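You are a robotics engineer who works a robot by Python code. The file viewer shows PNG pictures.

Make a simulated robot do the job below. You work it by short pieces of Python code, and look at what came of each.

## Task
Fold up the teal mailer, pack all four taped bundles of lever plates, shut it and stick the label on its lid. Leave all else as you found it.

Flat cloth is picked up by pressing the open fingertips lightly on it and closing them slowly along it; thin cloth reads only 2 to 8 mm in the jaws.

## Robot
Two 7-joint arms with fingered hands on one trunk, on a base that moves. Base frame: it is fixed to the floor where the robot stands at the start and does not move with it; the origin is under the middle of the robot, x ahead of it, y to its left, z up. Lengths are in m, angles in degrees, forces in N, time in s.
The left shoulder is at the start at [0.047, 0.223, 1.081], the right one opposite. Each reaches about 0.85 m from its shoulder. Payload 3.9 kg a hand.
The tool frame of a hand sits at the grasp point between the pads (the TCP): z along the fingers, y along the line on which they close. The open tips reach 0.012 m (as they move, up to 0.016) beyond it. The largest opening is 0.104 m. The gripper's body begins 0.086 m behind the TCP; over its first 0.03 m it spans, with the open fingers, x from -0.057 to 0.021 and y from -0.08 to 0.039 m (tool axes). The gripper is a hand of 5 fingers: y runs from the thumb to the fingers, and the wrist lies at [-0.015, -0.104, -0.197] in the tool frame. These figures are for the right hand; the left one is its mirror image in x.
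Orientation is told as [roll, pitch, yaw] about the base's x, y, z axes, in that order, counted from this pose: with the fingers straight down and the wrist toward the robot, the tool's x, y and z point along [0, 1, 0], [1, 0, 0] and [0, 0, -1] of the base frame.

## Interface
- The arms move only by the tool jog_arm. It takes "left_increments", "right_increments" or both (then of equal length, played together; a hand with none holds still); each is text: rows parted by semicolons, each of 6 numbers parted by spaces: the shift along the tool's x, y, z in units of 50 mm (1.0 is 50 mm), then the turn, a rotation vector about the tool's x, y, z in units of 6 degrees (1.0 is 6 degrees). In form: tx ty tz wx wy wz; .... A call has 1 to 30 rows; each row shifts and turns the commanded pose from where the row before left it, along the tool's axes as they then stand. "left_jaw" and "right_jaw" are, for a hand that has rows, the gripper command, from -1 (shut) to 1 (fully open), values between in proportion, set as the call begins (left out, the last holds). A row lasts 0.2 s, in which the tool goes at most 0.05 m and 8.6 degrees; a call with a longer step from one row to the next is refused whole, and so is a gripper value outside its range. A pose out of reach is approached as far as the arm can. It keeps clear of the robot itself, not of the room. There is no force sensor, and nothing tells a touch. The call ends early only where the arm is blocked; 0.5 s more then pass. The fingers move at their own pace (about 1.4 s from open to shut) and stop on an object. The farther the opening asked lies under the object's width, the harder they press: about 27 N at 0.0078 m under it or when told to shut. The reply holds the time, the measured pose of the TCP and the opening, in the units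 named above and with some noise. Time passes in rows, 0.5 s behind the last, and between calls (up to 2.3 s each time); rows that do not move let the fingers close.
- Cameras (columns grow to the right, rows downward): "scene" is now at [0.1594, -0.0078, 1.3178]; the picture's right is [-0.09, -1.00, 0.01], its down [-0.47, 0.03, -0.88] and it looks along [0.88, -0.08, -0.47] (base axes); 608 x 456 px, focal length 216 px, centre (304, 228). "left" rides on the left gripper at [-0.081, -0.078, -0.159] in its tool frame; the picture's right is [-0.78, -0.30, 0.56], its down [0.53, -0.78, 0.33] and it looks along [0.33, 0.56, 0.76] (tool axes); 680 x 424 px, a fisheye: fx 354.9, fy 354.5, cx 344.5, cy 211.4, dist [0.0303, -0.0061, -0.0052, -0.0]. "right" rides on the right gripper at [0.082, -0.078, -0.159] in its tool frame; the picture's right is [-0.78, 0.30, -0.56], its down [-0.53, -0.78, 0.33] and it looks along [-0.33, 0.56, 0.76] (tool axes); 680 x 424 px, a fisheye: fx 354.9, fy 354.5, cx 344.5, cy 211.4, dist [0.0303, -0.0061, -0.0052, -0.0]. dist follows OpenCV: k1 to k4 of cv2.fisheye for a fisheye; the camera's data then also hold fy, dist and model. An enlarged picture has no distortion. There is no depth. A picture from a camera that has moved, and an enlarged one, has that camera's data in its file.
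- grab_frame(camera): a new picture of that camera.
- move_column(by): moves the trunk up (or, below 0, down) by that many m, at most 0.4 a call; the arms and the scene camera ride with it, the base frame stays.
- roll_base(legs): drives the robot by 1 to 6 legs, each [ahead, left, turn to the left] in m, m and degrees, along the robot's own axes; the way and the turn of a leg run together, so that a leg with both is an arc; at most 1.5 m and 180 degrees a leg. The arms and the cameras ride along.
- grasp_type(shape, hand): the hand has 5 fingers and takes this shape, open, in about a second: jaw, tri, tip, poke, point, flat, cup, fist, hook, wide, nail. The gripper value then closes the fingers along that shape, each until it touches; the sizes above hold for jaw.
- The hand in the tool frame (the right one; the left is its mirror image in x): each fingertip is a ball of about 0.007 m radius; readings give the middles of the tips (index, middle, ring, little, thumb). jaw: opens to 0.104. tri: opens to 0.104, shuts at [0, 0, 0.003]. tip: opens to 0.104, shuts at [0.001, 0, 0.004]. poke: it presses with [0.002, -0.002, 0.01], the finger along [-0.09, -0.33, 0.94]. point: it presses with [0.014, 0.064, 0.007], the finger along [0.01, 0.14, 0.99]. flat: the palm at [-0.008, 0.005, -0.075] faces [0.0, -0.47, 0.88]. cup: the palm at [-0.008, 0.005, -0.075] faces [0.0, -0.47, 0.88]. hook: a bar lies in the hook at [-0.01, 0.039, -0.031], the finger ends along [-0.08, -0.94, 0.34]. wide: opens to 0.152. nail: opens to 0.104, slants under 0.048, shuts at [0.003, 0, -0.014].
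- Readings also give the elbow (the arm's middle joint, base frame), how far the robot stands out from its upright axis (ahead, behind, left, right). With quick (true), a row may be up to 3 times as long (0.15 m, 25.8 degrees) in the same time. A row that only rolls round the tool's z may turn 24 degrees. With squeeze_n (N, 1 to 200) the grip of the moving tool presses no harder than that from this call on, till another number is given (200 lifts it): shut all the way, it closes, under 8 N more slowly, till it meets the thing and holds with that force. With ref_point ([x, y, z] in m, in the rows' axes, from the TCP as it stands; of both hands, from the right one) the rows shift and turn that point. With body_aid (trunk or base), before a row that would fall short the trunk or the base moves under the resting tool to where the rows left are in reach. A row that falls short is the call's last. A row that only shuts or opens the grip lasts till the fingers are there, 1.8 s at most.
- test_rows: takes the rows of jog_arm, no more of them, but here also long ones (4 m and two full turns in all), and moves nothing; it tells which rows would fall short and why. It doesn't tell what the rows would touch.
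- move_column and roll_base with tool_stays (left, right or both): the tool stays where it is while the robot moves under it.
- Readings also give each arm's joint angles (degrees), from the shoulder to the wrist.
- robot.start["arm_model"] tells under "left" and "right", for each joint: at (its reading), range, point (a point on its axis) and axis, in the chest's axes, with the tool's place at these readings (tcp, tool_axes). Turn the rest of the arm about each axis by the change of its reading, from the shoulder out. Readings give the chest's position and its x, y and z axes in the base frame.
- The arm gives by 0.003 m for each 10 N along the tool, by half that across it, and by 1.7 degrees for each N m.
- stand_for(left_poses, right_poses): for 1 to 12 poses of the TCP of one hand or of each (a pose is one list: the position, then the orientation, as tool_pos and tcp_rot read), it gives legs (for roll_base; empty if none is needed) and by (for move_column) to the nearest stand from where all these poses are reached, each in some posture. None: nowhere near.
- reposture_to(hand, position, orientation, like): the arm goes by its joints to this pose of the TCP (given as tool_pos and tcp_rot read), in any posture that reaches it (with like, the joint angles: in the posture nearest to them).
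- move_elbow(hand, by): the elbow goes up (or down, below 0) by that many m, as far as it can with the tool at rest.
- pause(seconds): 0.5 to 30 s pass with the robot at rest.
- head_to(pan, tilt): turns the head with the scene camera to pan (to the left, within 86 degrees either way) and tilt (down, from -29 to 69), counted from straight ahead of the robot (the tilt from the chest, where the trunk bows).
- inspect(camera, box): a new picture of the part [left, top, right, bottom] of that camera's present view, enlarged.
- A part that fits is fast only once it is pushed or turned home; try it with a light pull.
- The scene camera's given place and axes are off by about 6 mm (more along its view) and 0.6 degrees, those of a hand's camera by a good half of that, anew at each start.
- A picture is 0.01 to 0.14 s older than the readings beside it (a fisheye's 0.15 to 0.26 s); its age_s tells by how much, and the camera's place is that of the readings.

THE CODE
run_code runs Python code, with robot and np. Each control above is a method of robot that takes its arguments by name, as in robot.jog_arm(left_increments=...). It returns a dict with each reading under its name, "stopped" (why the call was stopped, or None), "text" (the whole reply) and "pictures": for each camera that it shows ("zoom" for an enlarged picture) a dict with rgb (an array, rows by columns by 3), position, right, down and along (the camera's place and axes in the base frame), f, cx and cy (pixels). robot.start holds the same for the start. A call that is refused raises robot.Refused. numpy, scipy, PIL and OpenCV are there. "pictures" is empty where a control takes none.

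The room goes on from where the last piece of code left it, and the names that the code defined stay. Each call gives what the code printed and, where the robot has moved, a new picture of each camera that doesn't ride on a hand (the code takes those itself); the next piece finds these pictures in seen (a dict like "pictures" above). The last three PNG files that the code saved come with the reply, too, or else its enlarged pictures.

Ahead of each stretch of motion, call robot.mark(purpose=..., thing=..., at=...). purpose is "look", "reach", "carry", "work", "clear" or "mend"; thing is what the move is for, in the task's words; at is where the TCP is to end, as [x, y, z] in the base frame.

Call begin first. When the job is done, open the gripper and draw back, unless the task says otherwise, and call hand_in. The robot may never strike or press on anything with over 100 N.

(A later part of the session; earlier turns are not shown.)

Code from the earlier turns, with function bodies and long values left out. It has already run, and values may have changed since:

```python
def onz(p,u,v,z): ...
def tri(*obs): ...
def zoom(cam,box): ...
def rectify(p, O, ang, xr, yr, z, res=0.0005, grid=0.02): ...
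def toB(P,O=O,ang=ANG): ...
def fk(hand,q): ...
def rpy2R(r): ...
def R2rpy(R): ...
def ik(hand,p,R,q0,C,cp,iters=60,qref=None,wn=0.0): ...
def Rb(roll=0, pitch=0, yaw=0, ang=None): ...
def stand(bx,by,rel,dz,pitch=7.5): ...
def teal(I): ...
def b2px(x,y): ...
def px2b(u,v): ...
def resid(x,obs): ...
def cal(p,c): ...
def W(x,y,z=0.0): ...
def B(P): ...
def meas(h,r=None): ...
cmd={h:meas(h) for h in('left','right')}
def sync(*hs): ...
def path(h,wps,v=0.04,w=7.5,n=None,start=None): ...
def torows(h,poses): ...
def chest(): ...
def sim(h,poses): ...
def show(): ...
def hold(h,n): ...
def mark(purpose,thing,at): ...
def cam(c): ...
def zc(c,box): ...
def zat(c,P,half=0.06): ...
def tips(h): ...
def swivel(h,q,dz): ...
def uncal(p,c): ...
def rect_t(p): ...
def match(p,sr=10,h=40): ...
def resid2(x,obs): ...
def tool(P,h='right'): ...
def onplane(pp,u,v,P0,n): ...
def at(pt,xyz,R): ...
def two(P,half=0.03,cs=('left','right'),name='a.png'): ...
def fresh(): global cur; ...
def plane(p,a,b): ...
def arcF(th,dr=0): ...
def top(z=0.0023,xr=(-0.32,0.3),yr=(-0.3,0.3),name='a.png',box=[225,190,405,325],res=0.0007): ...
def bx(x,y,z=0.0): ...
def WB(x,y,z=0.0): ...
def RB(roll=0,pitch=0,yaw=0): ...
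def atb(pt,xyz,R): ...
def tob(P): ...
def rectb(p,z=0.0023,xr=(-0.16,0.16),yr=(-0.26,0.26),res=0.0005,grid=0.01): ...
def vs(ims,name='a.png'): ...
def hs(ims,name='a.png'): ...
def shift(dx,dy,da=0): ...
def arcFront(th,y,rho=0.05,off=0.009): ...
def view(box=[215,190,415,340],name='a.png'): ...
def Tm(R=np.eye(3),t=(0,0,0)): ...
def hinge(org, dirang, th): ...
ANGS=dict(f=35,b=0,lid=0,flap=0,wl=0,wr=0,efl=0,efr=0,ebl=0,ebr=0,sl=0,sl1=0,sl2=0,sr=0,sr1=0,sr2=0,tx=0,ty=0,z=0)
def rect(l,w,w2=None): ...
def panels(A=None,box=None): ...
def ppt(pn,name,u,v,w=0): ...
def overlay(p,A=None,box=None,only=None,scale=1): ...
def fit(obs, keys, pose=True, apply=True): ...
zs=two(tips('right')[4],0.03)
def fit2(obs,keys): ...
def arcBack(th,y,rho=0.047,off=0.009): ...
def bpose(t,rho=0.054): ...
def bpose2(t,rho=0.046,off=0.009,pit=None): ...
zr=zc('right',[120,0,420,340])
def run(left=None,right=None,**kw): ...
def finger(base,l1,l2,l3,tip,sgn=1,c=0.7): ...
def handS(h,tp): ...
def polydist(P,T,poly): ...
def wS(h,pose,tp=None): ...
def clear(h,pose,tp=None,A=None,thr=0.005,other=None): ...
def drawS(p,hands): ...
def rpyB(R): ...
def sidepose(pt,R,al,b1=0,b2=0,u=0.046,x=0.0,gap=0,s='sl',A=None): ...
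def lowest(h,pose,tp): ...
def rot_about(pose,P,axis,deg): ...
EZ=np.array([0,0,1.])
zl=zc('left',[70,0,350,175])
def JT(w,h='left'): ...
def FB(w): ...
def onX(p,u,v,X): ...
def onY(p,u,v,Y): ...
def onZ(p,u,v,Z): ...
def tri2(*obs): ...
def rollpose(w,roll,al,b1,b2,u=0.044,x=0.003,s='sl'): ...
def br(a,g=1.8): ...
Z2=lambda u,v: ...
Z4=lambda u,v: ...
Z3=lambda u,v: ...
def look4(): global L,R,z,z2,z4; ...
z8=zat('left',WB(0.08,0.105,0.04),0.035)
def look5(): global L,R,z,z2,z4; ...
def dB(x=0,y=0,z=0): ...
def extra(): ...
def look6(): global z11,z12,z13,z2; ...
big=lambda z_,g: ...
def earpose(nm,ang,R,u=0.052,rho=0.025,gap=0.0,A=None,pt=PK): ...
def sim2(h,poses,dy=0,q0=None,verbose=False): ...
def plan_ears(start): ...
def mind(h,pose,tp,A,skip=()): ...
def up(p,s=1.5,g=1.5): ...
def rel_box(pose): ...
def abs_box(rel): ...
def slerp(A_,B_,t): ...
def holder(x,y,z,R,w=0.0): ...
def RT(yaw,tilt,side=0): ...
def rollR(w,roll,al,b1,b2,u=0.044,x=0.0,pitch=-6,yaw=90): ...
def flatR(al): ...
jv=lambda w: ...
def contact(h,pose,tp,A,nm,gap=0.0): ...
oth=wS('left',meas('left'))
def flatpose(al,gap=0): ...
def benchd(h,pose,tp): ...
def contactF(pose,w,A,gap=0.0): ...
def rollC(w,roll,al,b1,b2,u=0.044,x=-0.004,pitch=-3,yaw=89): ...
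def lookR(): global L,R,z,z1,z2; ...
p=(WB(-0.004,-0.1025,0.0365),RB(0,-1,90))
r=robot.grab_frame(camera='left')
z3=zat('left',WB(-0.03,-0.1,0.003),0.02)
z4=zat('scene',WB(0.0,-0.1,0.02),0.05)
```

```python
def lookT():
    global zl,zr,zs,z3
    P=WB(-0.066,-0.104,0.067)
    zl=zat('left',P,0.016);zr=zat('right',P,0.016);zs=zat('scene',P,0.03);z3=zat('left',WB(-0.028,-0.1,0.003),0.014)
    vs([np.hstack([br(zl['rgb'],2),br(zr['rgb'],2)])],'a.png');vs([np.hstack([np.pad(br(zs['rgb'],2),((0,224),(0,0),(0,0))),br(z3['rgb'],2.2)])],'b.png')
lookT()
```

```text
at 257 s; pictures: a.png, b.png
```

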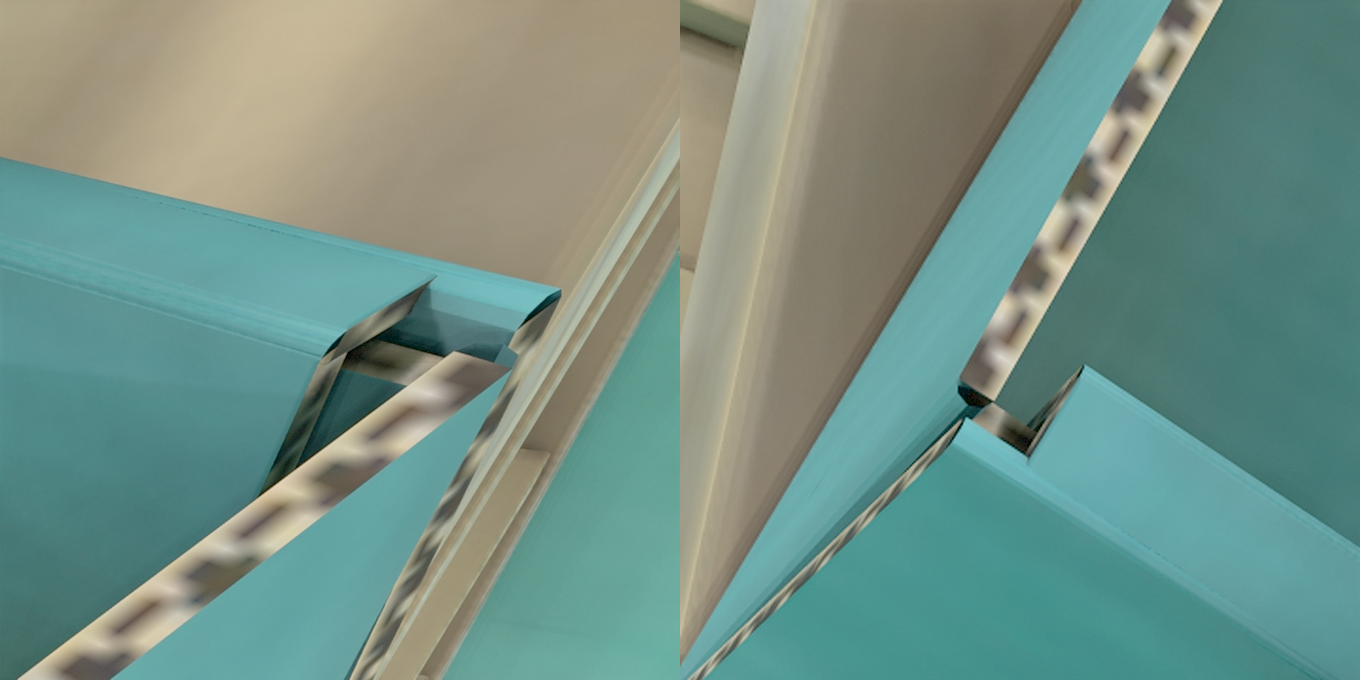

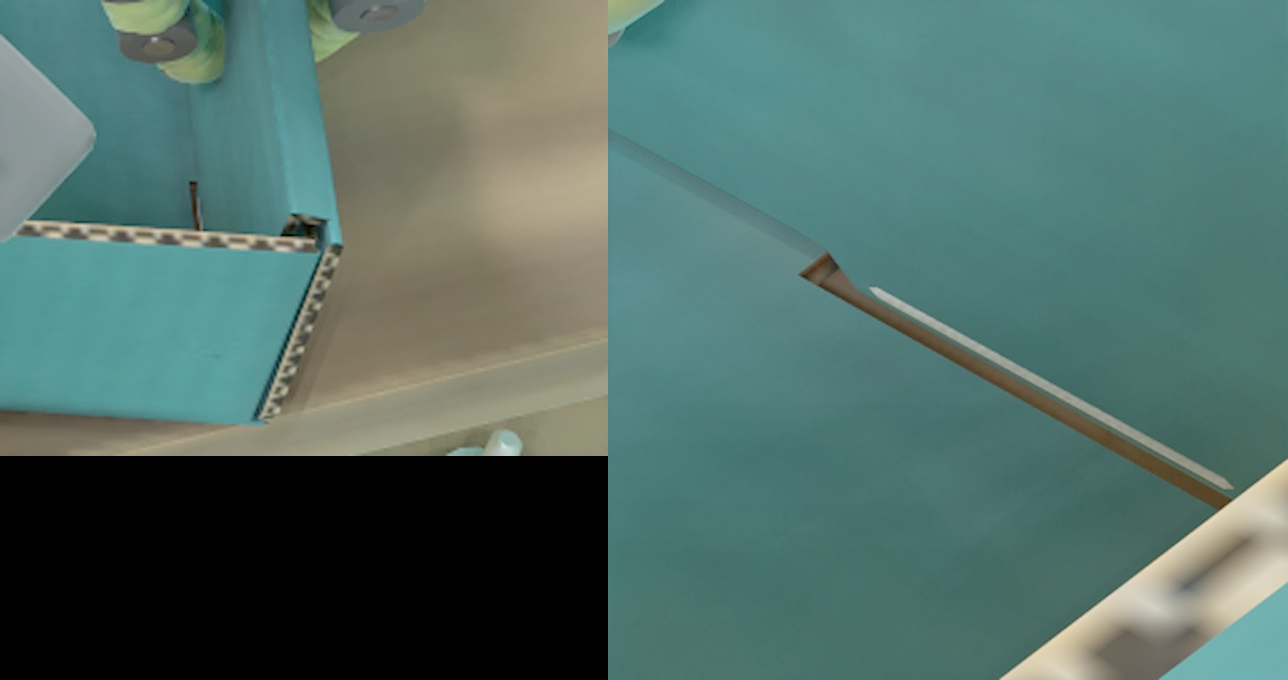

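```python
a1=tri2((zl,437,274),(zr,349,458));a2=tri2((zl,345,333),(zr,403,365));print(a1,a2)
for p,pts in((zl,[(437,274),(345,333)]),(zr,[(349,458),(403,365)]),(zs,[(326,218),(292,215)])):
    q=[onX(p,u,v,-0.0645) for u,v in pts];d=q[1]-q[0];print(np.round(q,4),np.degrees(np.arctan2(d[2],d[1])).round(1))
```

```text
(array([-0.0628, -0.1095,  0.0663]), [np.float64(0.5), np.float64(0.5)]) (array([-0.063 , -0.1034,  0.068 ]), [np.float64(0.5), np.float64(0.5)])
[[-0.0645 -0.1045  0.0721]
 [-0.0645 -0.0992  0.0732]] 11.7
[[-0.0645 -0.1136  0.0729]
 [-0.0645 -0.1071  0.0735]] 5.3
[[-0.0645 -0.1063  0.0707]
 [-0.0645 -0.1007  0.0708]] 1.0
at 257 s; pictures: none, as the robot has not moved
```

```python
pinch0=cmd['right']
p=(pinch0[0]-0.007*EZ+dB(0,0.001,0),RB(-3,-1,90))
mark('work','teal mailer (press right tabs home)',p[0])
run(right=path('right',[p],n=3)+[p])
print([tob(t).round(4) for t in tips('right')])
lookT()
```

```text
left B [-0.0665  0.1354  0.0118] err mm [ 2.9 -2.1  5.4] deg 0.9 w 0.0 q [29.5, -0.8, -51.2, 92.6, 1.5, -67.8, 32.4] elb [-0.32  0.48  0.1 ]
right B [-0.124   0.0249  0.0357] err mm [ 0.  -4.2  6.2] deg 0.3 w 0.0107 q [33.2, 51.2, -36.9, 102.2, 82.1, -72.6, -46.8] elb [-0.42 -0.19  0.21]
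[array([-0.0058, -0.0967,  0.0315]), array([ 0.0085, -0.0952,  0.0351]), array([ 0.0247, -0.0952,  0.0366]), array([ 0.0405, -0.0937,  0.0491]), array([-0.0016, -0.1154,  0.0331])]
at 258 s; pictures: scene, a.png, b.png
```

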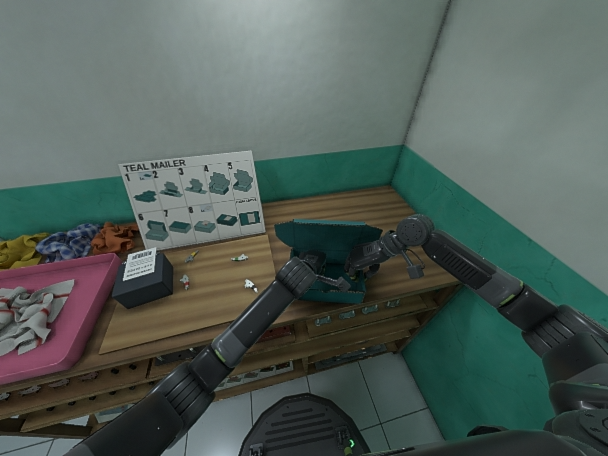

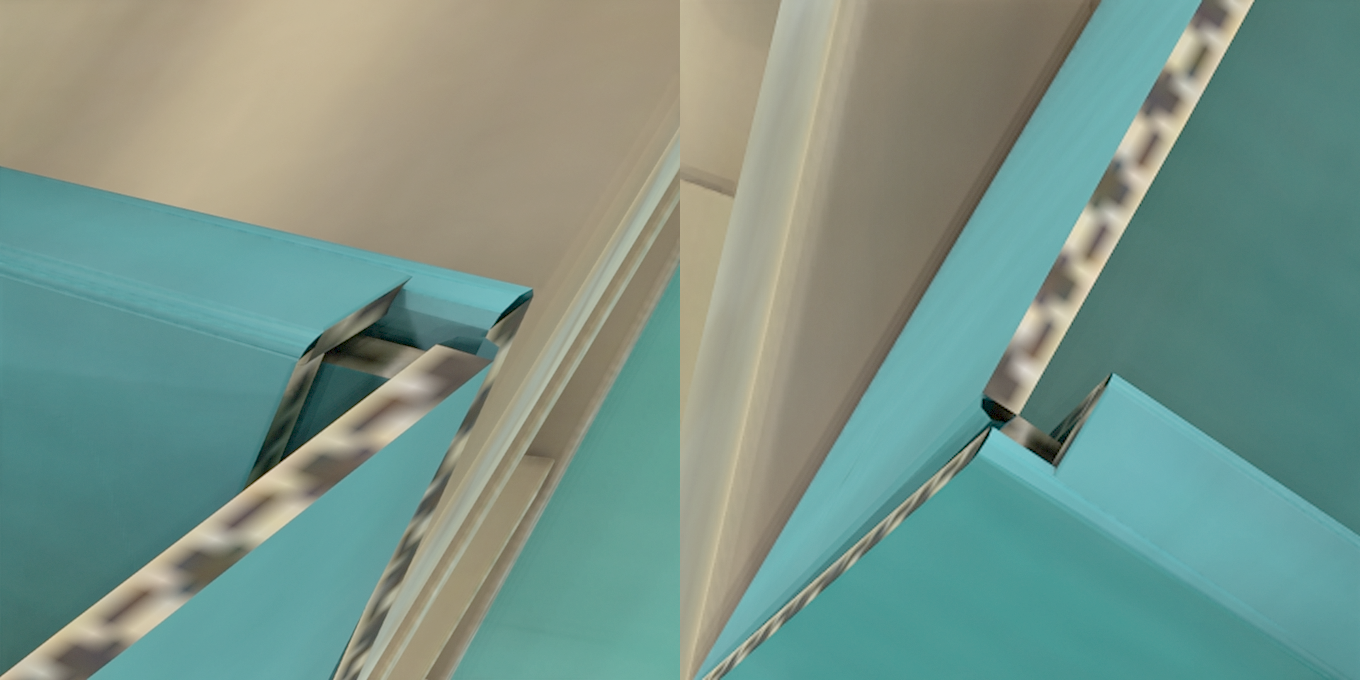

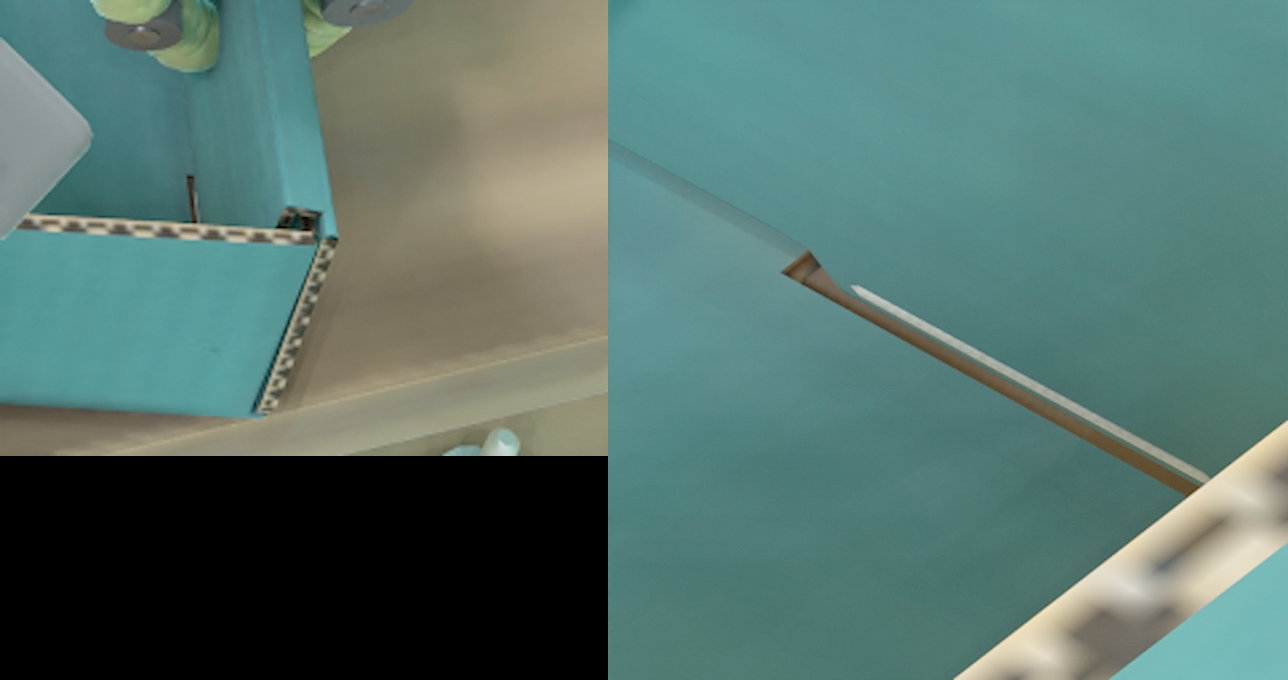

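```python
p=(WB(-0.004,-0.104,0.035),RB(0,-1,90))
run(right=path('right',[p],n=2)+[p]*2,right_jaw=jv(0.022))
print([tob(t).round(4) for t in tips('right')])
lookT()
```

```text
left B [-0.0663  0.1353  0.0118] err mm [ 3.1 -2.3  5.4] deg 0.7 w 0.0 q [29.5, -0.8, -51.2, 92.8, 1.5, -67.9, 32.4] elb [-0.32  0.48  0.1 ]
right B [-0.1239  0.0237  0.0354] err mm [ 0.9 -3.   0.4] deg 0.1 w 0.0217 q [31.2, 52.1, -35.2, 101.7, 85.0, -70.5, -49.4] elb [-0.43 -0.19  0.21]
[array([-0.0077, -0.0887,  0.0311]), array([ 0.0094, -0.088 ,  0.031 ]), array([ 0.027 , -0.0866,  0.0354]), array([ 0.0393, -0.0866,  0.0496]), array([-0.0029, -0.1256,  0.0325])]
at 260 s; pictures: scene, a.png, b.png
```

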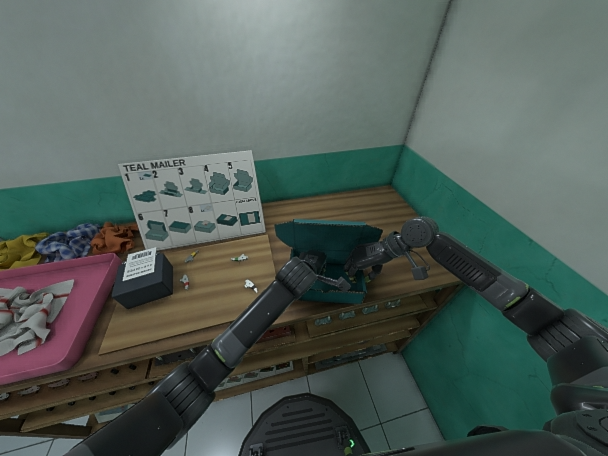

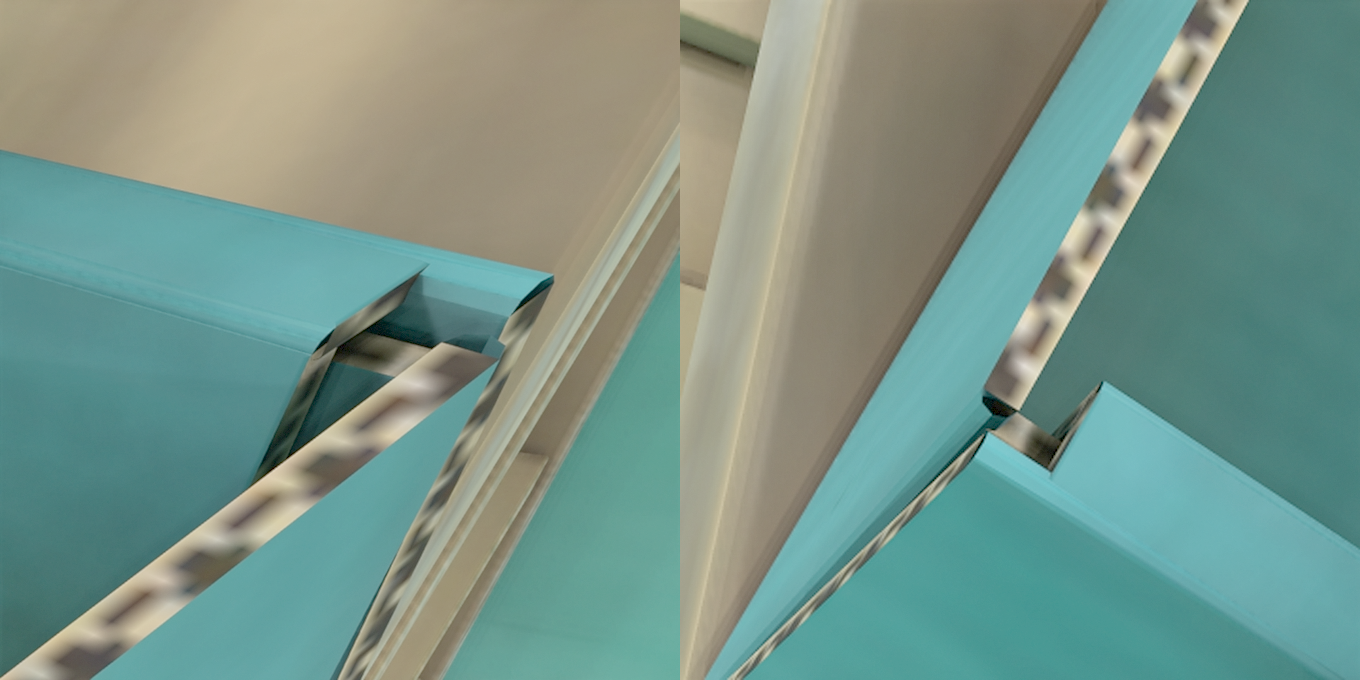

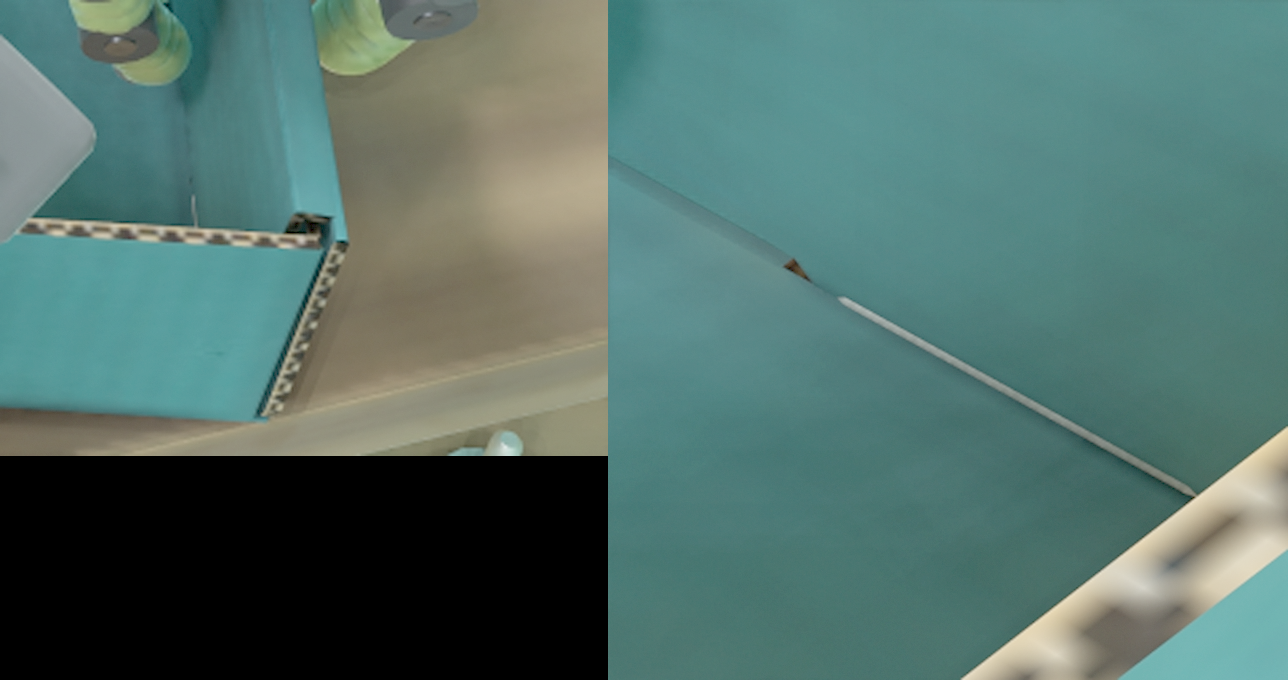

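```python
Rp=RB(0,-1,90);mid=np.array([-0.0025,0.018,0.004])
up1=(WB(-0.004,-0.104,0.078),Rp);over=atb(mid,(-0.003,-0.1035,0.086),Rp);prs=atb(mid,(-0.003,-0.1035,0.0755-0.011),Rp)
P=path('right',[up1,(up1[0]+0.012*EZ+dB(0,-0.006,0),Rp),over,prs],v=[0.02,0.012,0.012,0.007])
for p in P:
    c_=clear('right',p,JT(0.022,'right'),thr=0.004,other=oth)
    if c_:print(tob(p[0]).round(3),c_)
mark('work','teal mailer (press right wall top down)',prs[0])
run(right=P+[prs])
print([tob(t).round(4) for t in tips('right')]);extra()
lookT()
z4=zat('left',WB(0.0,-0.1,0.035),0.07);vs([br(z4['rgb'],2)],'c.png')
```

```text
[-0.006 -0.121  0.083] ['sr1-i3 1', 'sr1-m3 2', 'sr2-i3 4', 'sr2-m3 4']
[-0.006 -0.121  0.074] ['sr-i3 -2', 'sr-m3 -2', 'sr1-i3 -7', 'sr1-m3 -7', 'sr2-i3 -5', 'sr2-m3 -4']
[-0.006 -0.121  0.068] ['sr-i3 -2', 'sr-m3 -2', 'sr1-r3 -7', 'sr1-i3 -5', 'sr2-r3 -6', 'sr2-m3 -5']
left B [-0.0667  0.1355  0.0119] err mm [ 2.7 -2.1  5.5] deg 1.0 w 0.0 q [29.5, -0.8, -51.2, 92.6, 1.5, -67.7, 32.4] elb [-0.32  0.48  0.1 ]
right B [-0.13    0.0105  0.0771] err mm [1.9 0.  8.6] deg 1.1 w 0.0216 q [32.4, 56.0, -31.8, 104.9, 89.7, -73.3, -48.0] elb [-0.43 -0.21  0.23]
[array([-0.0092, -0.1053,  0.0745]), array([ 0.0069, -0.1028,  0.0749]), array([ 0.0254, -0.1011,  0.0775]), array([ 0.0377, -0.1014,  0.0917]), array([-0.0045, -0.1399,  0.0738])]
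at 263 s; pictures: scene, a.png, b.png, c.png
```

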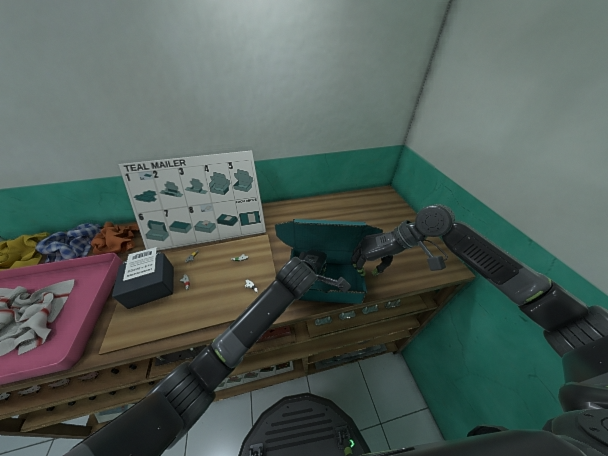

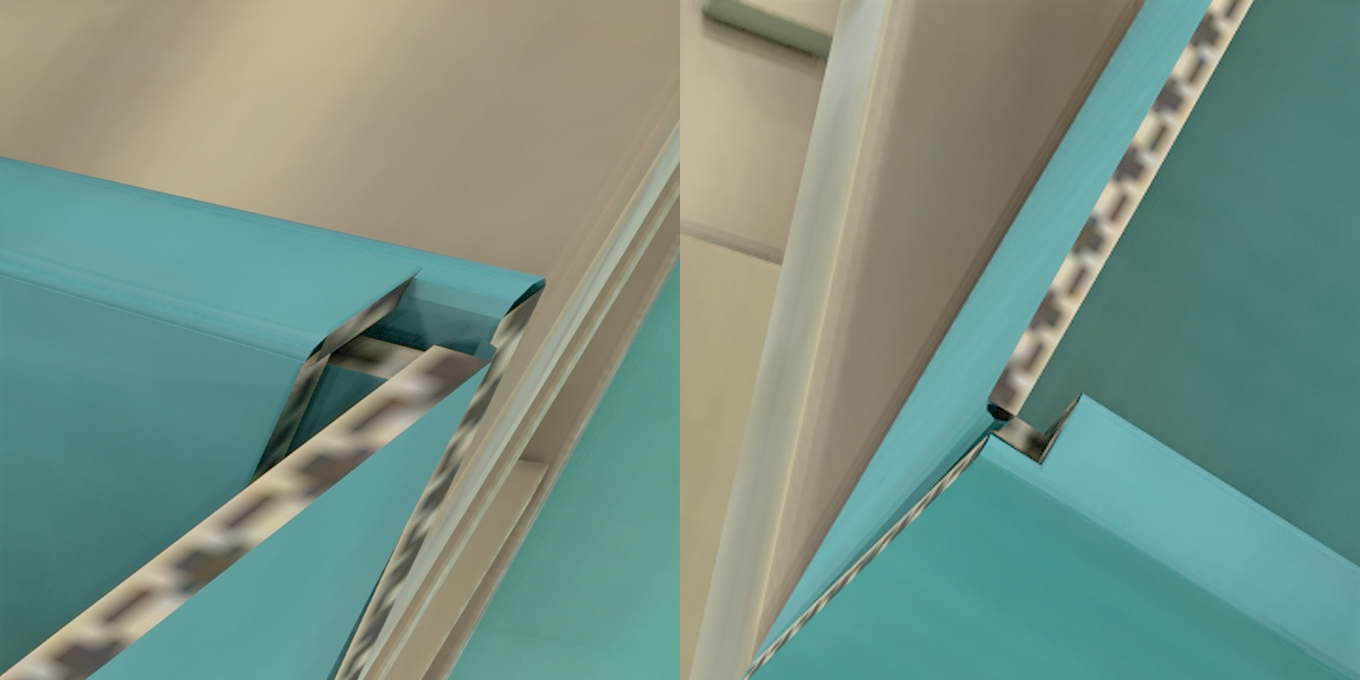

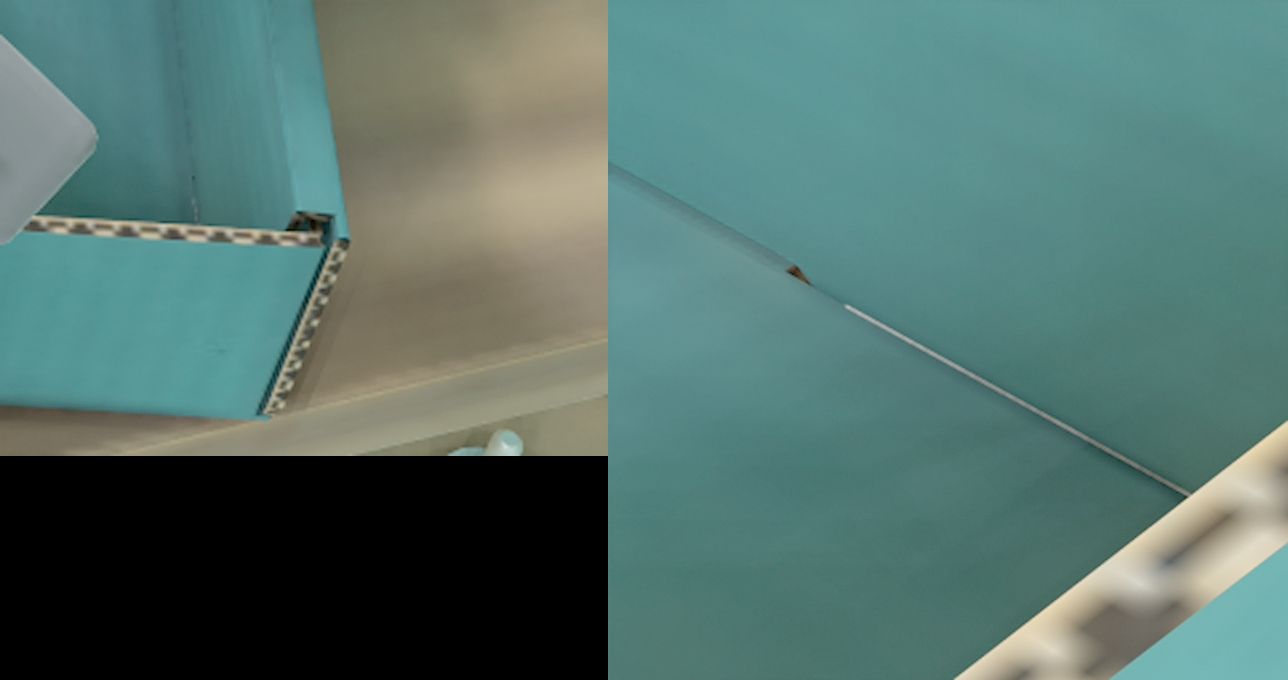

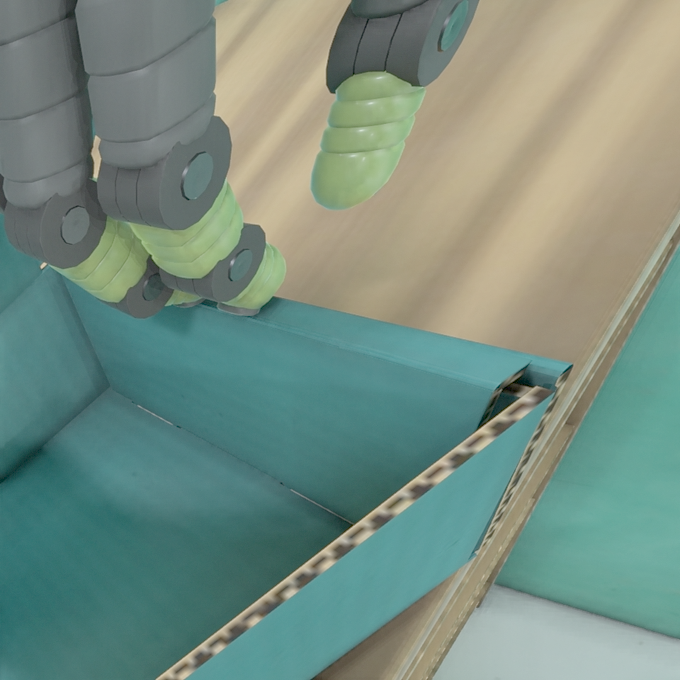

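```python
zprev=z3
p=(prs[0]-0.005*EZ+dB(0,0.001,0),prs[1])
run(right=[p,p])
print([tob(t).round(4) for t in tips('right')],extra())
z3=zat('left',WB(-0.028,-0.1,0.003),0.014);z5=zat('left',WB(0.036,-0.1,0.003),0.02)
vs([np.hstack([br(zprev['rgb'],2.2),br(z3['rgb'],2.2)])],'a.png');vs([br(z5['rgb'],2.2)],'b.png')
```

```text
left B [-0.067   0.1357  0.0119] err mm [ 2.4 -1.9  5.5] deg 1.0 w 0.0 q [29.5, -0.8, -51.2, 92.5, 1.5, -67.7, 32.4] elb [-0.32  0.48  0.1 ]
right B [-0.1293  0.0116  0.0773] err mm [ 2.3  0.1 13.8] deg 1.4 w 0.0206 q [32.2, 55.8, -31.7, 104.6, 89.8, -73.0, -48.4] elb [-0.43 -0.21  0.23]
[array([-0.0095, -0.1054,  0.0743]), array([ 0.0072, -0.1016,  0.0753]), array([ 0.0258, -0.0999,  0.0779]), array([ 0.038 , -0.1002,  0.0922]), array([-0.0041, -0.1387,  0.0739])] ['time_s: 263.7']
at 264 s; pictures: scene, a.png, b.png
```

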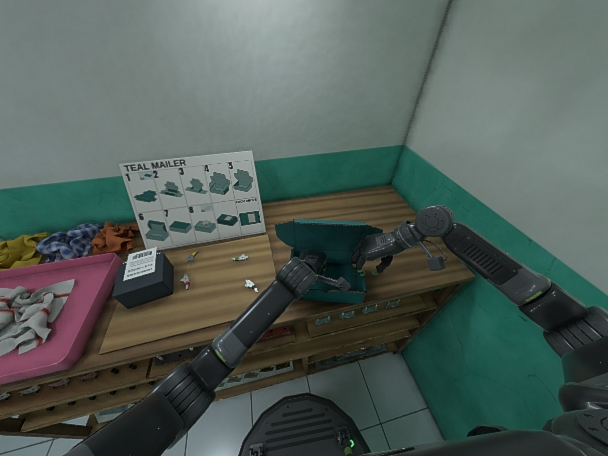

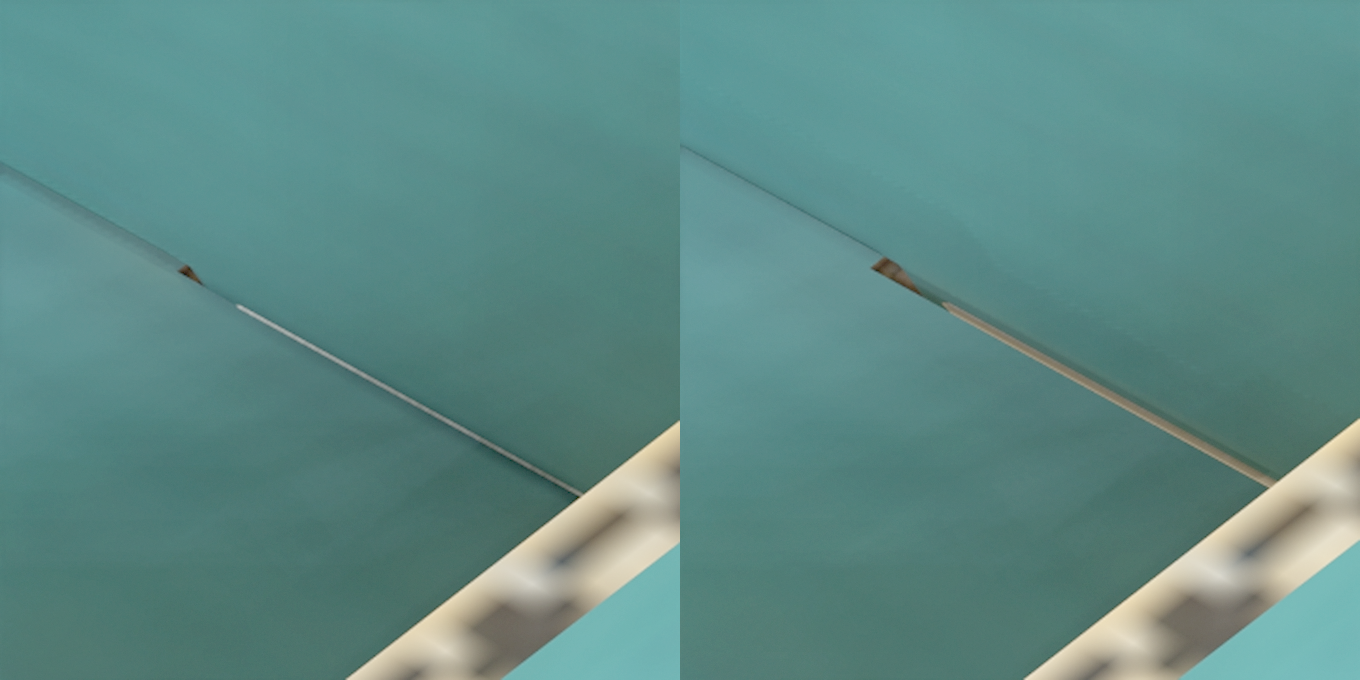

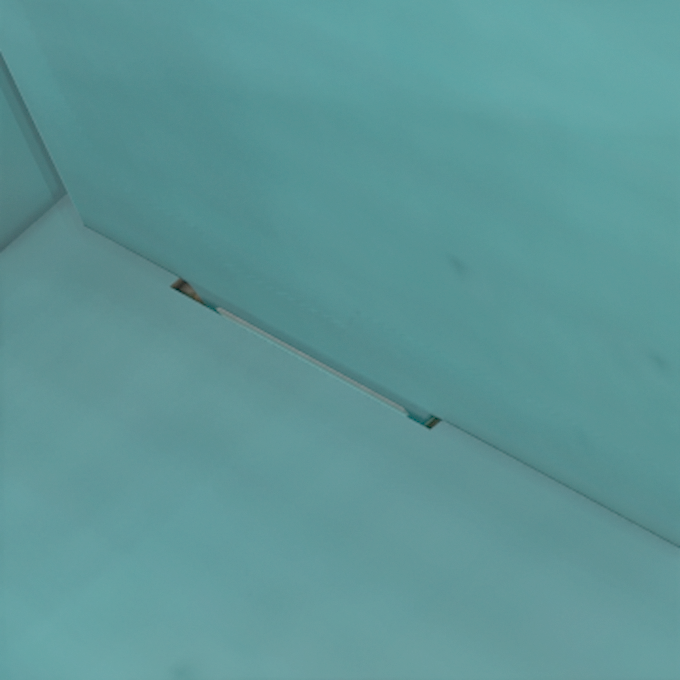

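```python
p=(WB(-0.012,-0.128,0.105),RB(2,-5,88))
mark('clear','teal mailer (right wall)',p[0])
run(right=path('right',[(over[0],over[1]),p],v=0.02))
z3=zat('left',WB(-0.028,-0.1,0.003),0.014);z5=zat('left',WB(0.036,-0.1,0.003),0.02)
vs([np.hstack([br(z3['rgb'],2.2),br(z5['rgb'],2.2)])],'a.png')
z6=zat('right',WB(-0.028,0.1,0.003),0.02);z7=zat('right',WB(0,0.1,0.03),0.08)
vs([np.hstack([br(z6['rgb'],2.4),br(z7['rgb'],2.2)])],'b.png')
```

```text
left B [-0.0665  0.1353  0.0118] err mm [ 2.9 -2.2  5.4] deg 0.6 w 0.0 q [29.5, -0.8, -51.2, 92.8, 1.6, -67.9, 32.4] elb [-0.32  0.48  0.1 ]
right B [-0.1403  0.004   0.1054] err mm [-0.3 -2.4  0.4] deg 0.3 w 0.0221 q [29.2, 61.4, -27.6, 112.1, 90.3, -69.4, -44.8] elb [-0.45 -0.22  0.25]
at 265 s; pictures: scene, a.png, b.png
```

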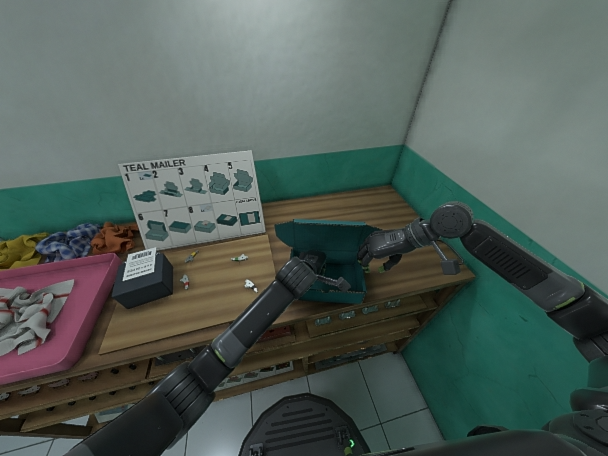

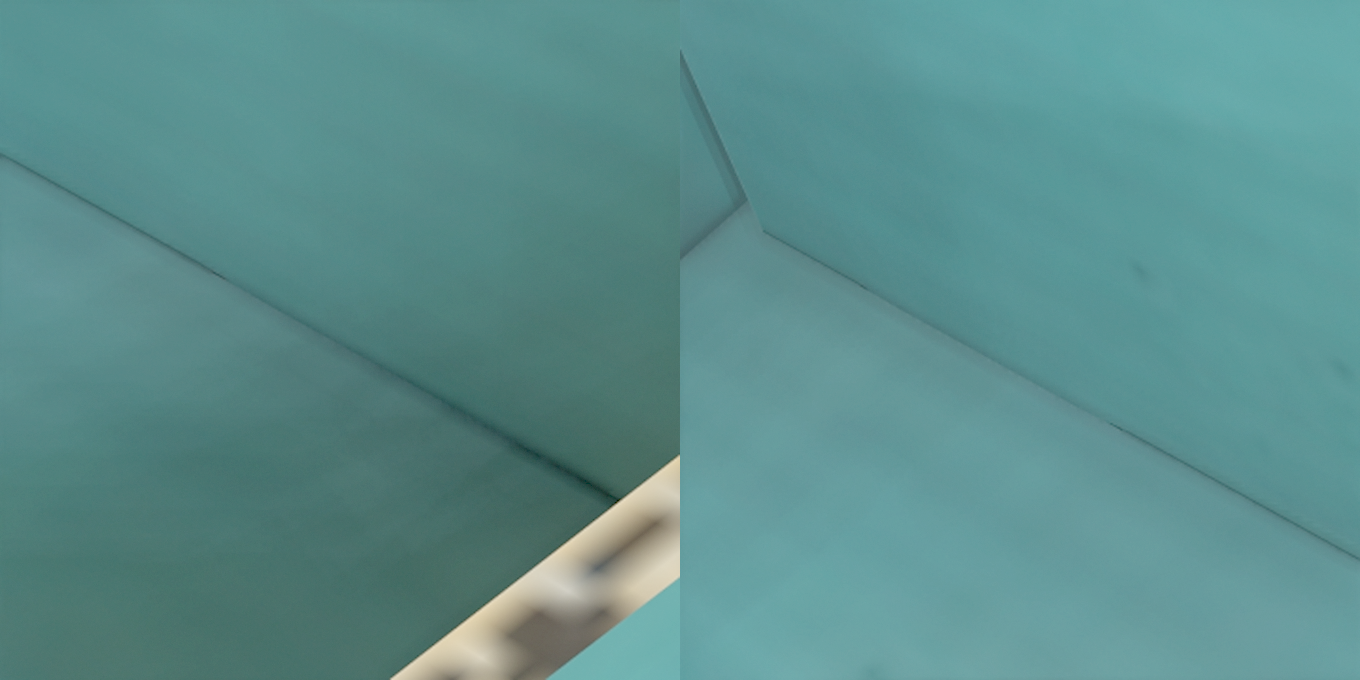

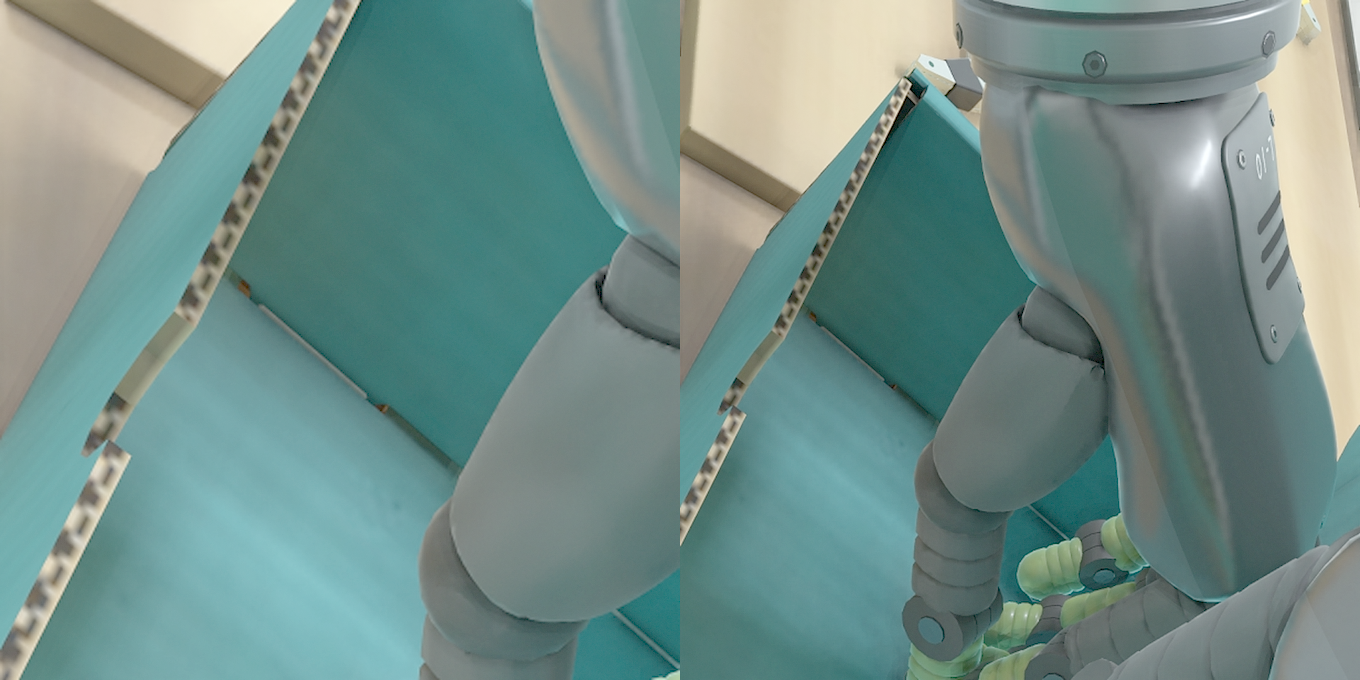

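```python
ANGS.update(ebr=90,efr=90,sr=89.5,sr1=90,sr2=90)
z=zat('scene',WB(0,0.0,0.05),0.14);zr=zat('right',WB(-0.06,0.1,0.05),0.04);zl=zat('left',WB(-0.03,0.1,0.04),0.06)
vs([overlay(z,scale=2)],'a.png');vs([np.hstack([overlay(zr),overlay(zl)])],'b.png')
```

```text
at 265 s; pictures: a.png, b.png
```

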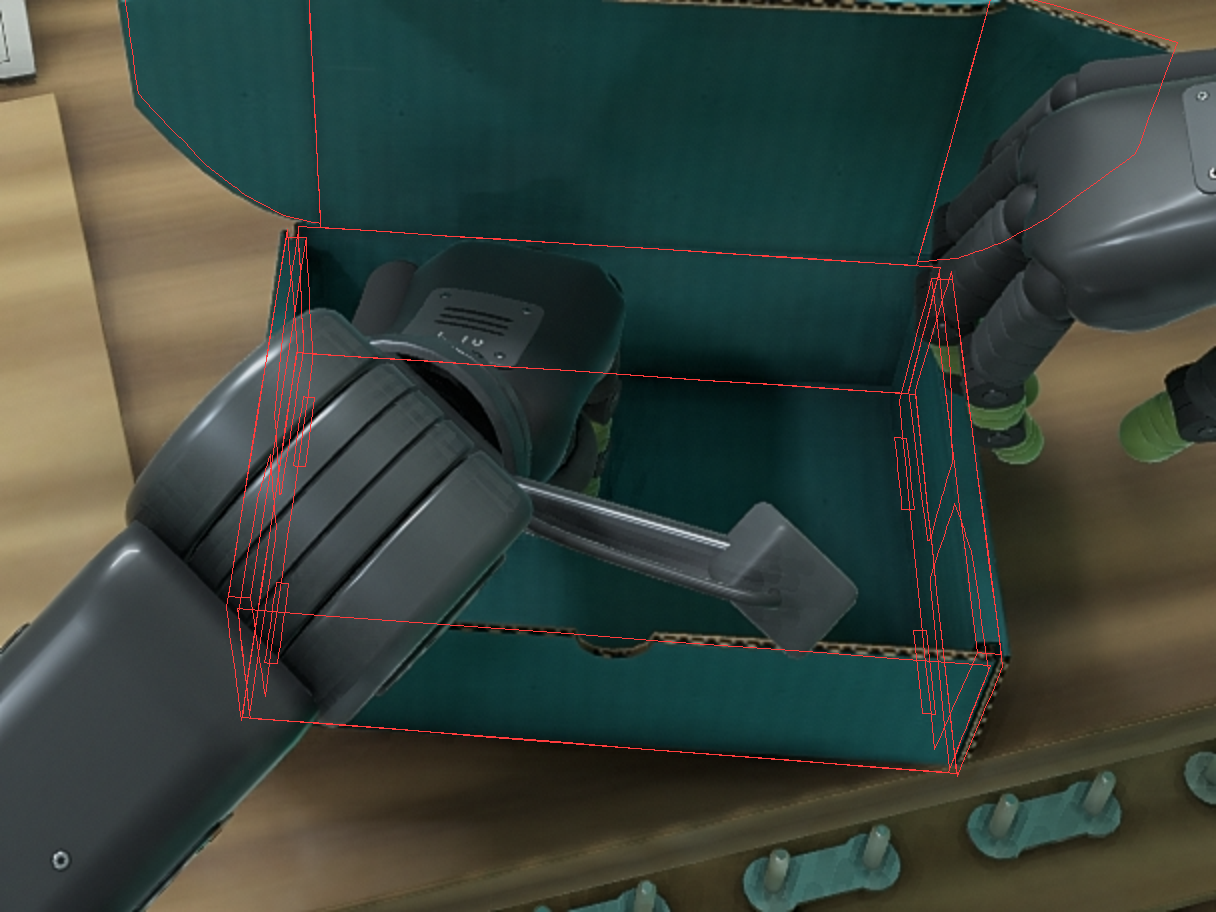

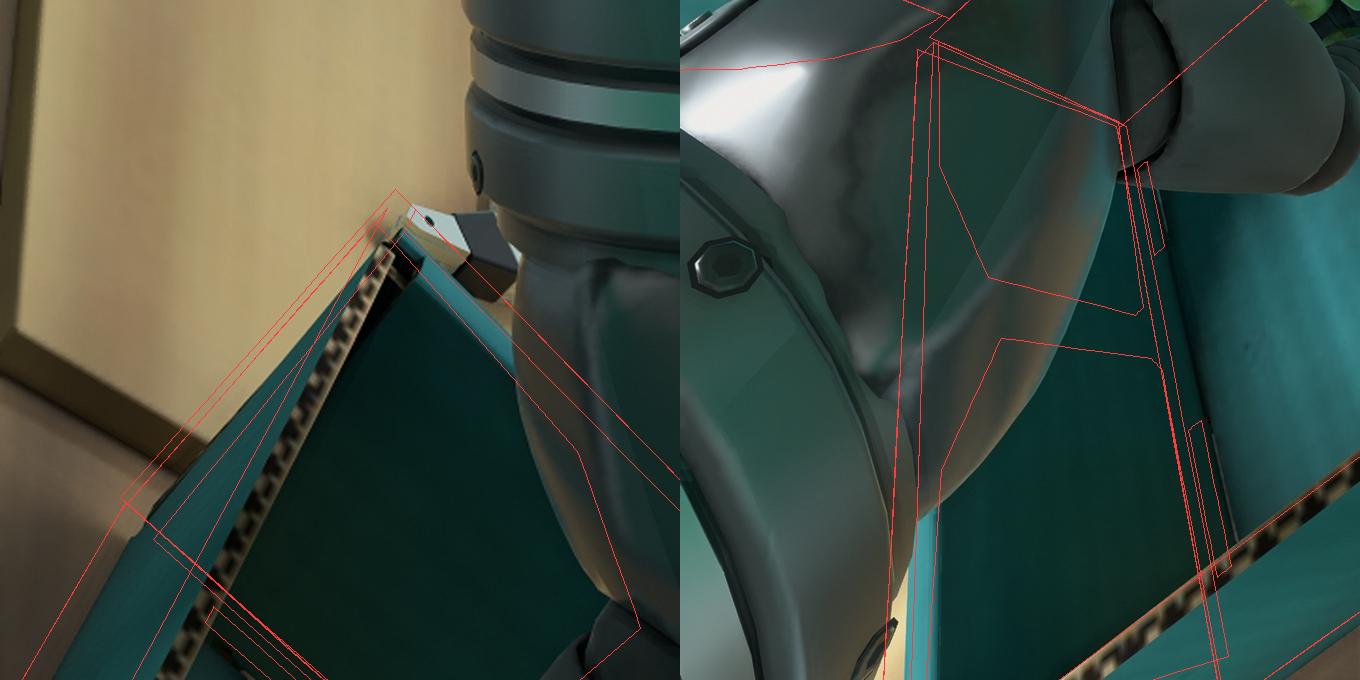

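```python
Rp=RB(0,-3,-88);midL=np.array([0.0025,0.018,0.004])
overL=atb(midL,(-0.003,0.1025,0.087),Rp);prsL=atb(midL,(-0.003,0.102,0.0755-0.016),Rp)
wp=[(WB(0.004,0.024,0.055),RB(-6,-10,-16)),(WB(-0.012,0.06,0.092),RB(-5,-18,-48)),(WB(-0.008,0.112,0.096),RB(-1,-9,-82)),overL]
P=path('left',wp,v=0.03,w=8)
for p in P:
    c_=clear('left',p,JT(0.022),thr=0.008,other=wS('right',cmd['right']))
    if c_:print(tob(p[0]).round(3),c_)
P2=path('left',[prsL],v=0.007,start=overL)
sim2('left',P+P2)
mark('reach','teal mailer (left wall top)',overL[0])
run(left=P,left_jaw=jv(0.022),quiet=True)
mark('work','teal mailer (press left wall top down)',prsL[0])
run(left=P2+[prsL])
print([tob(t).round(4) for t in tips('left')])
def lookL():
    global z6,z7,z8
    z6=zat('right',WB(-0.03,0.1,0.003),0.025);z7=zat('right',WB(0,0.1,0.04),0.08);z8=zat('left',WB(-0.04,0.104,0.067),0.04)
    vs([np.hstack([br(z6['rgb'],2.4),br(z7['rgb'],2.2)])],'a.png');vs([br(z8['rgb'],2)],'b.png')
lookL()
```

```text
[0.01  0.02  0.023] ['base-t3 8']
left n 18 end q [ 57.  18. -59.  80.  82. -75. -54.] maxerr 0.0001 q4 80.0 109.0 q6min -78.0 elbow Y min 0.482 z min 0.103
left B [-0.0562  0.2358  0.0753] err mm [-0.2 -3.9 12. ] deg 1.4 w 0.0227 q [57.0, 18.2, -57.2, 82.4, 81.1, -75.7, -52.8] elb [-0.21  0.57  0.21]
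right B [-0.1411  0.0051  0.1055] err mm [-1.1 -1.3  0.5] deg 0.1 w 0.0221 q [29.0, 61.3, -27.7, 111.9, 90.3, -69.3, -45.1] elb [-0.45 -0.22  0.25]
[array([-0.0096,  0.0971,  0.0708]), array([0.0064, 0.1029, 0.0758]), array([0.0227, 0.0984, 0.0782]), array([0.0362, 0.0978, 0.0906]), array([-0.0058,  0.1357,  0.0723])]
at 271 s; pictures: scene, a.png, b.png
```

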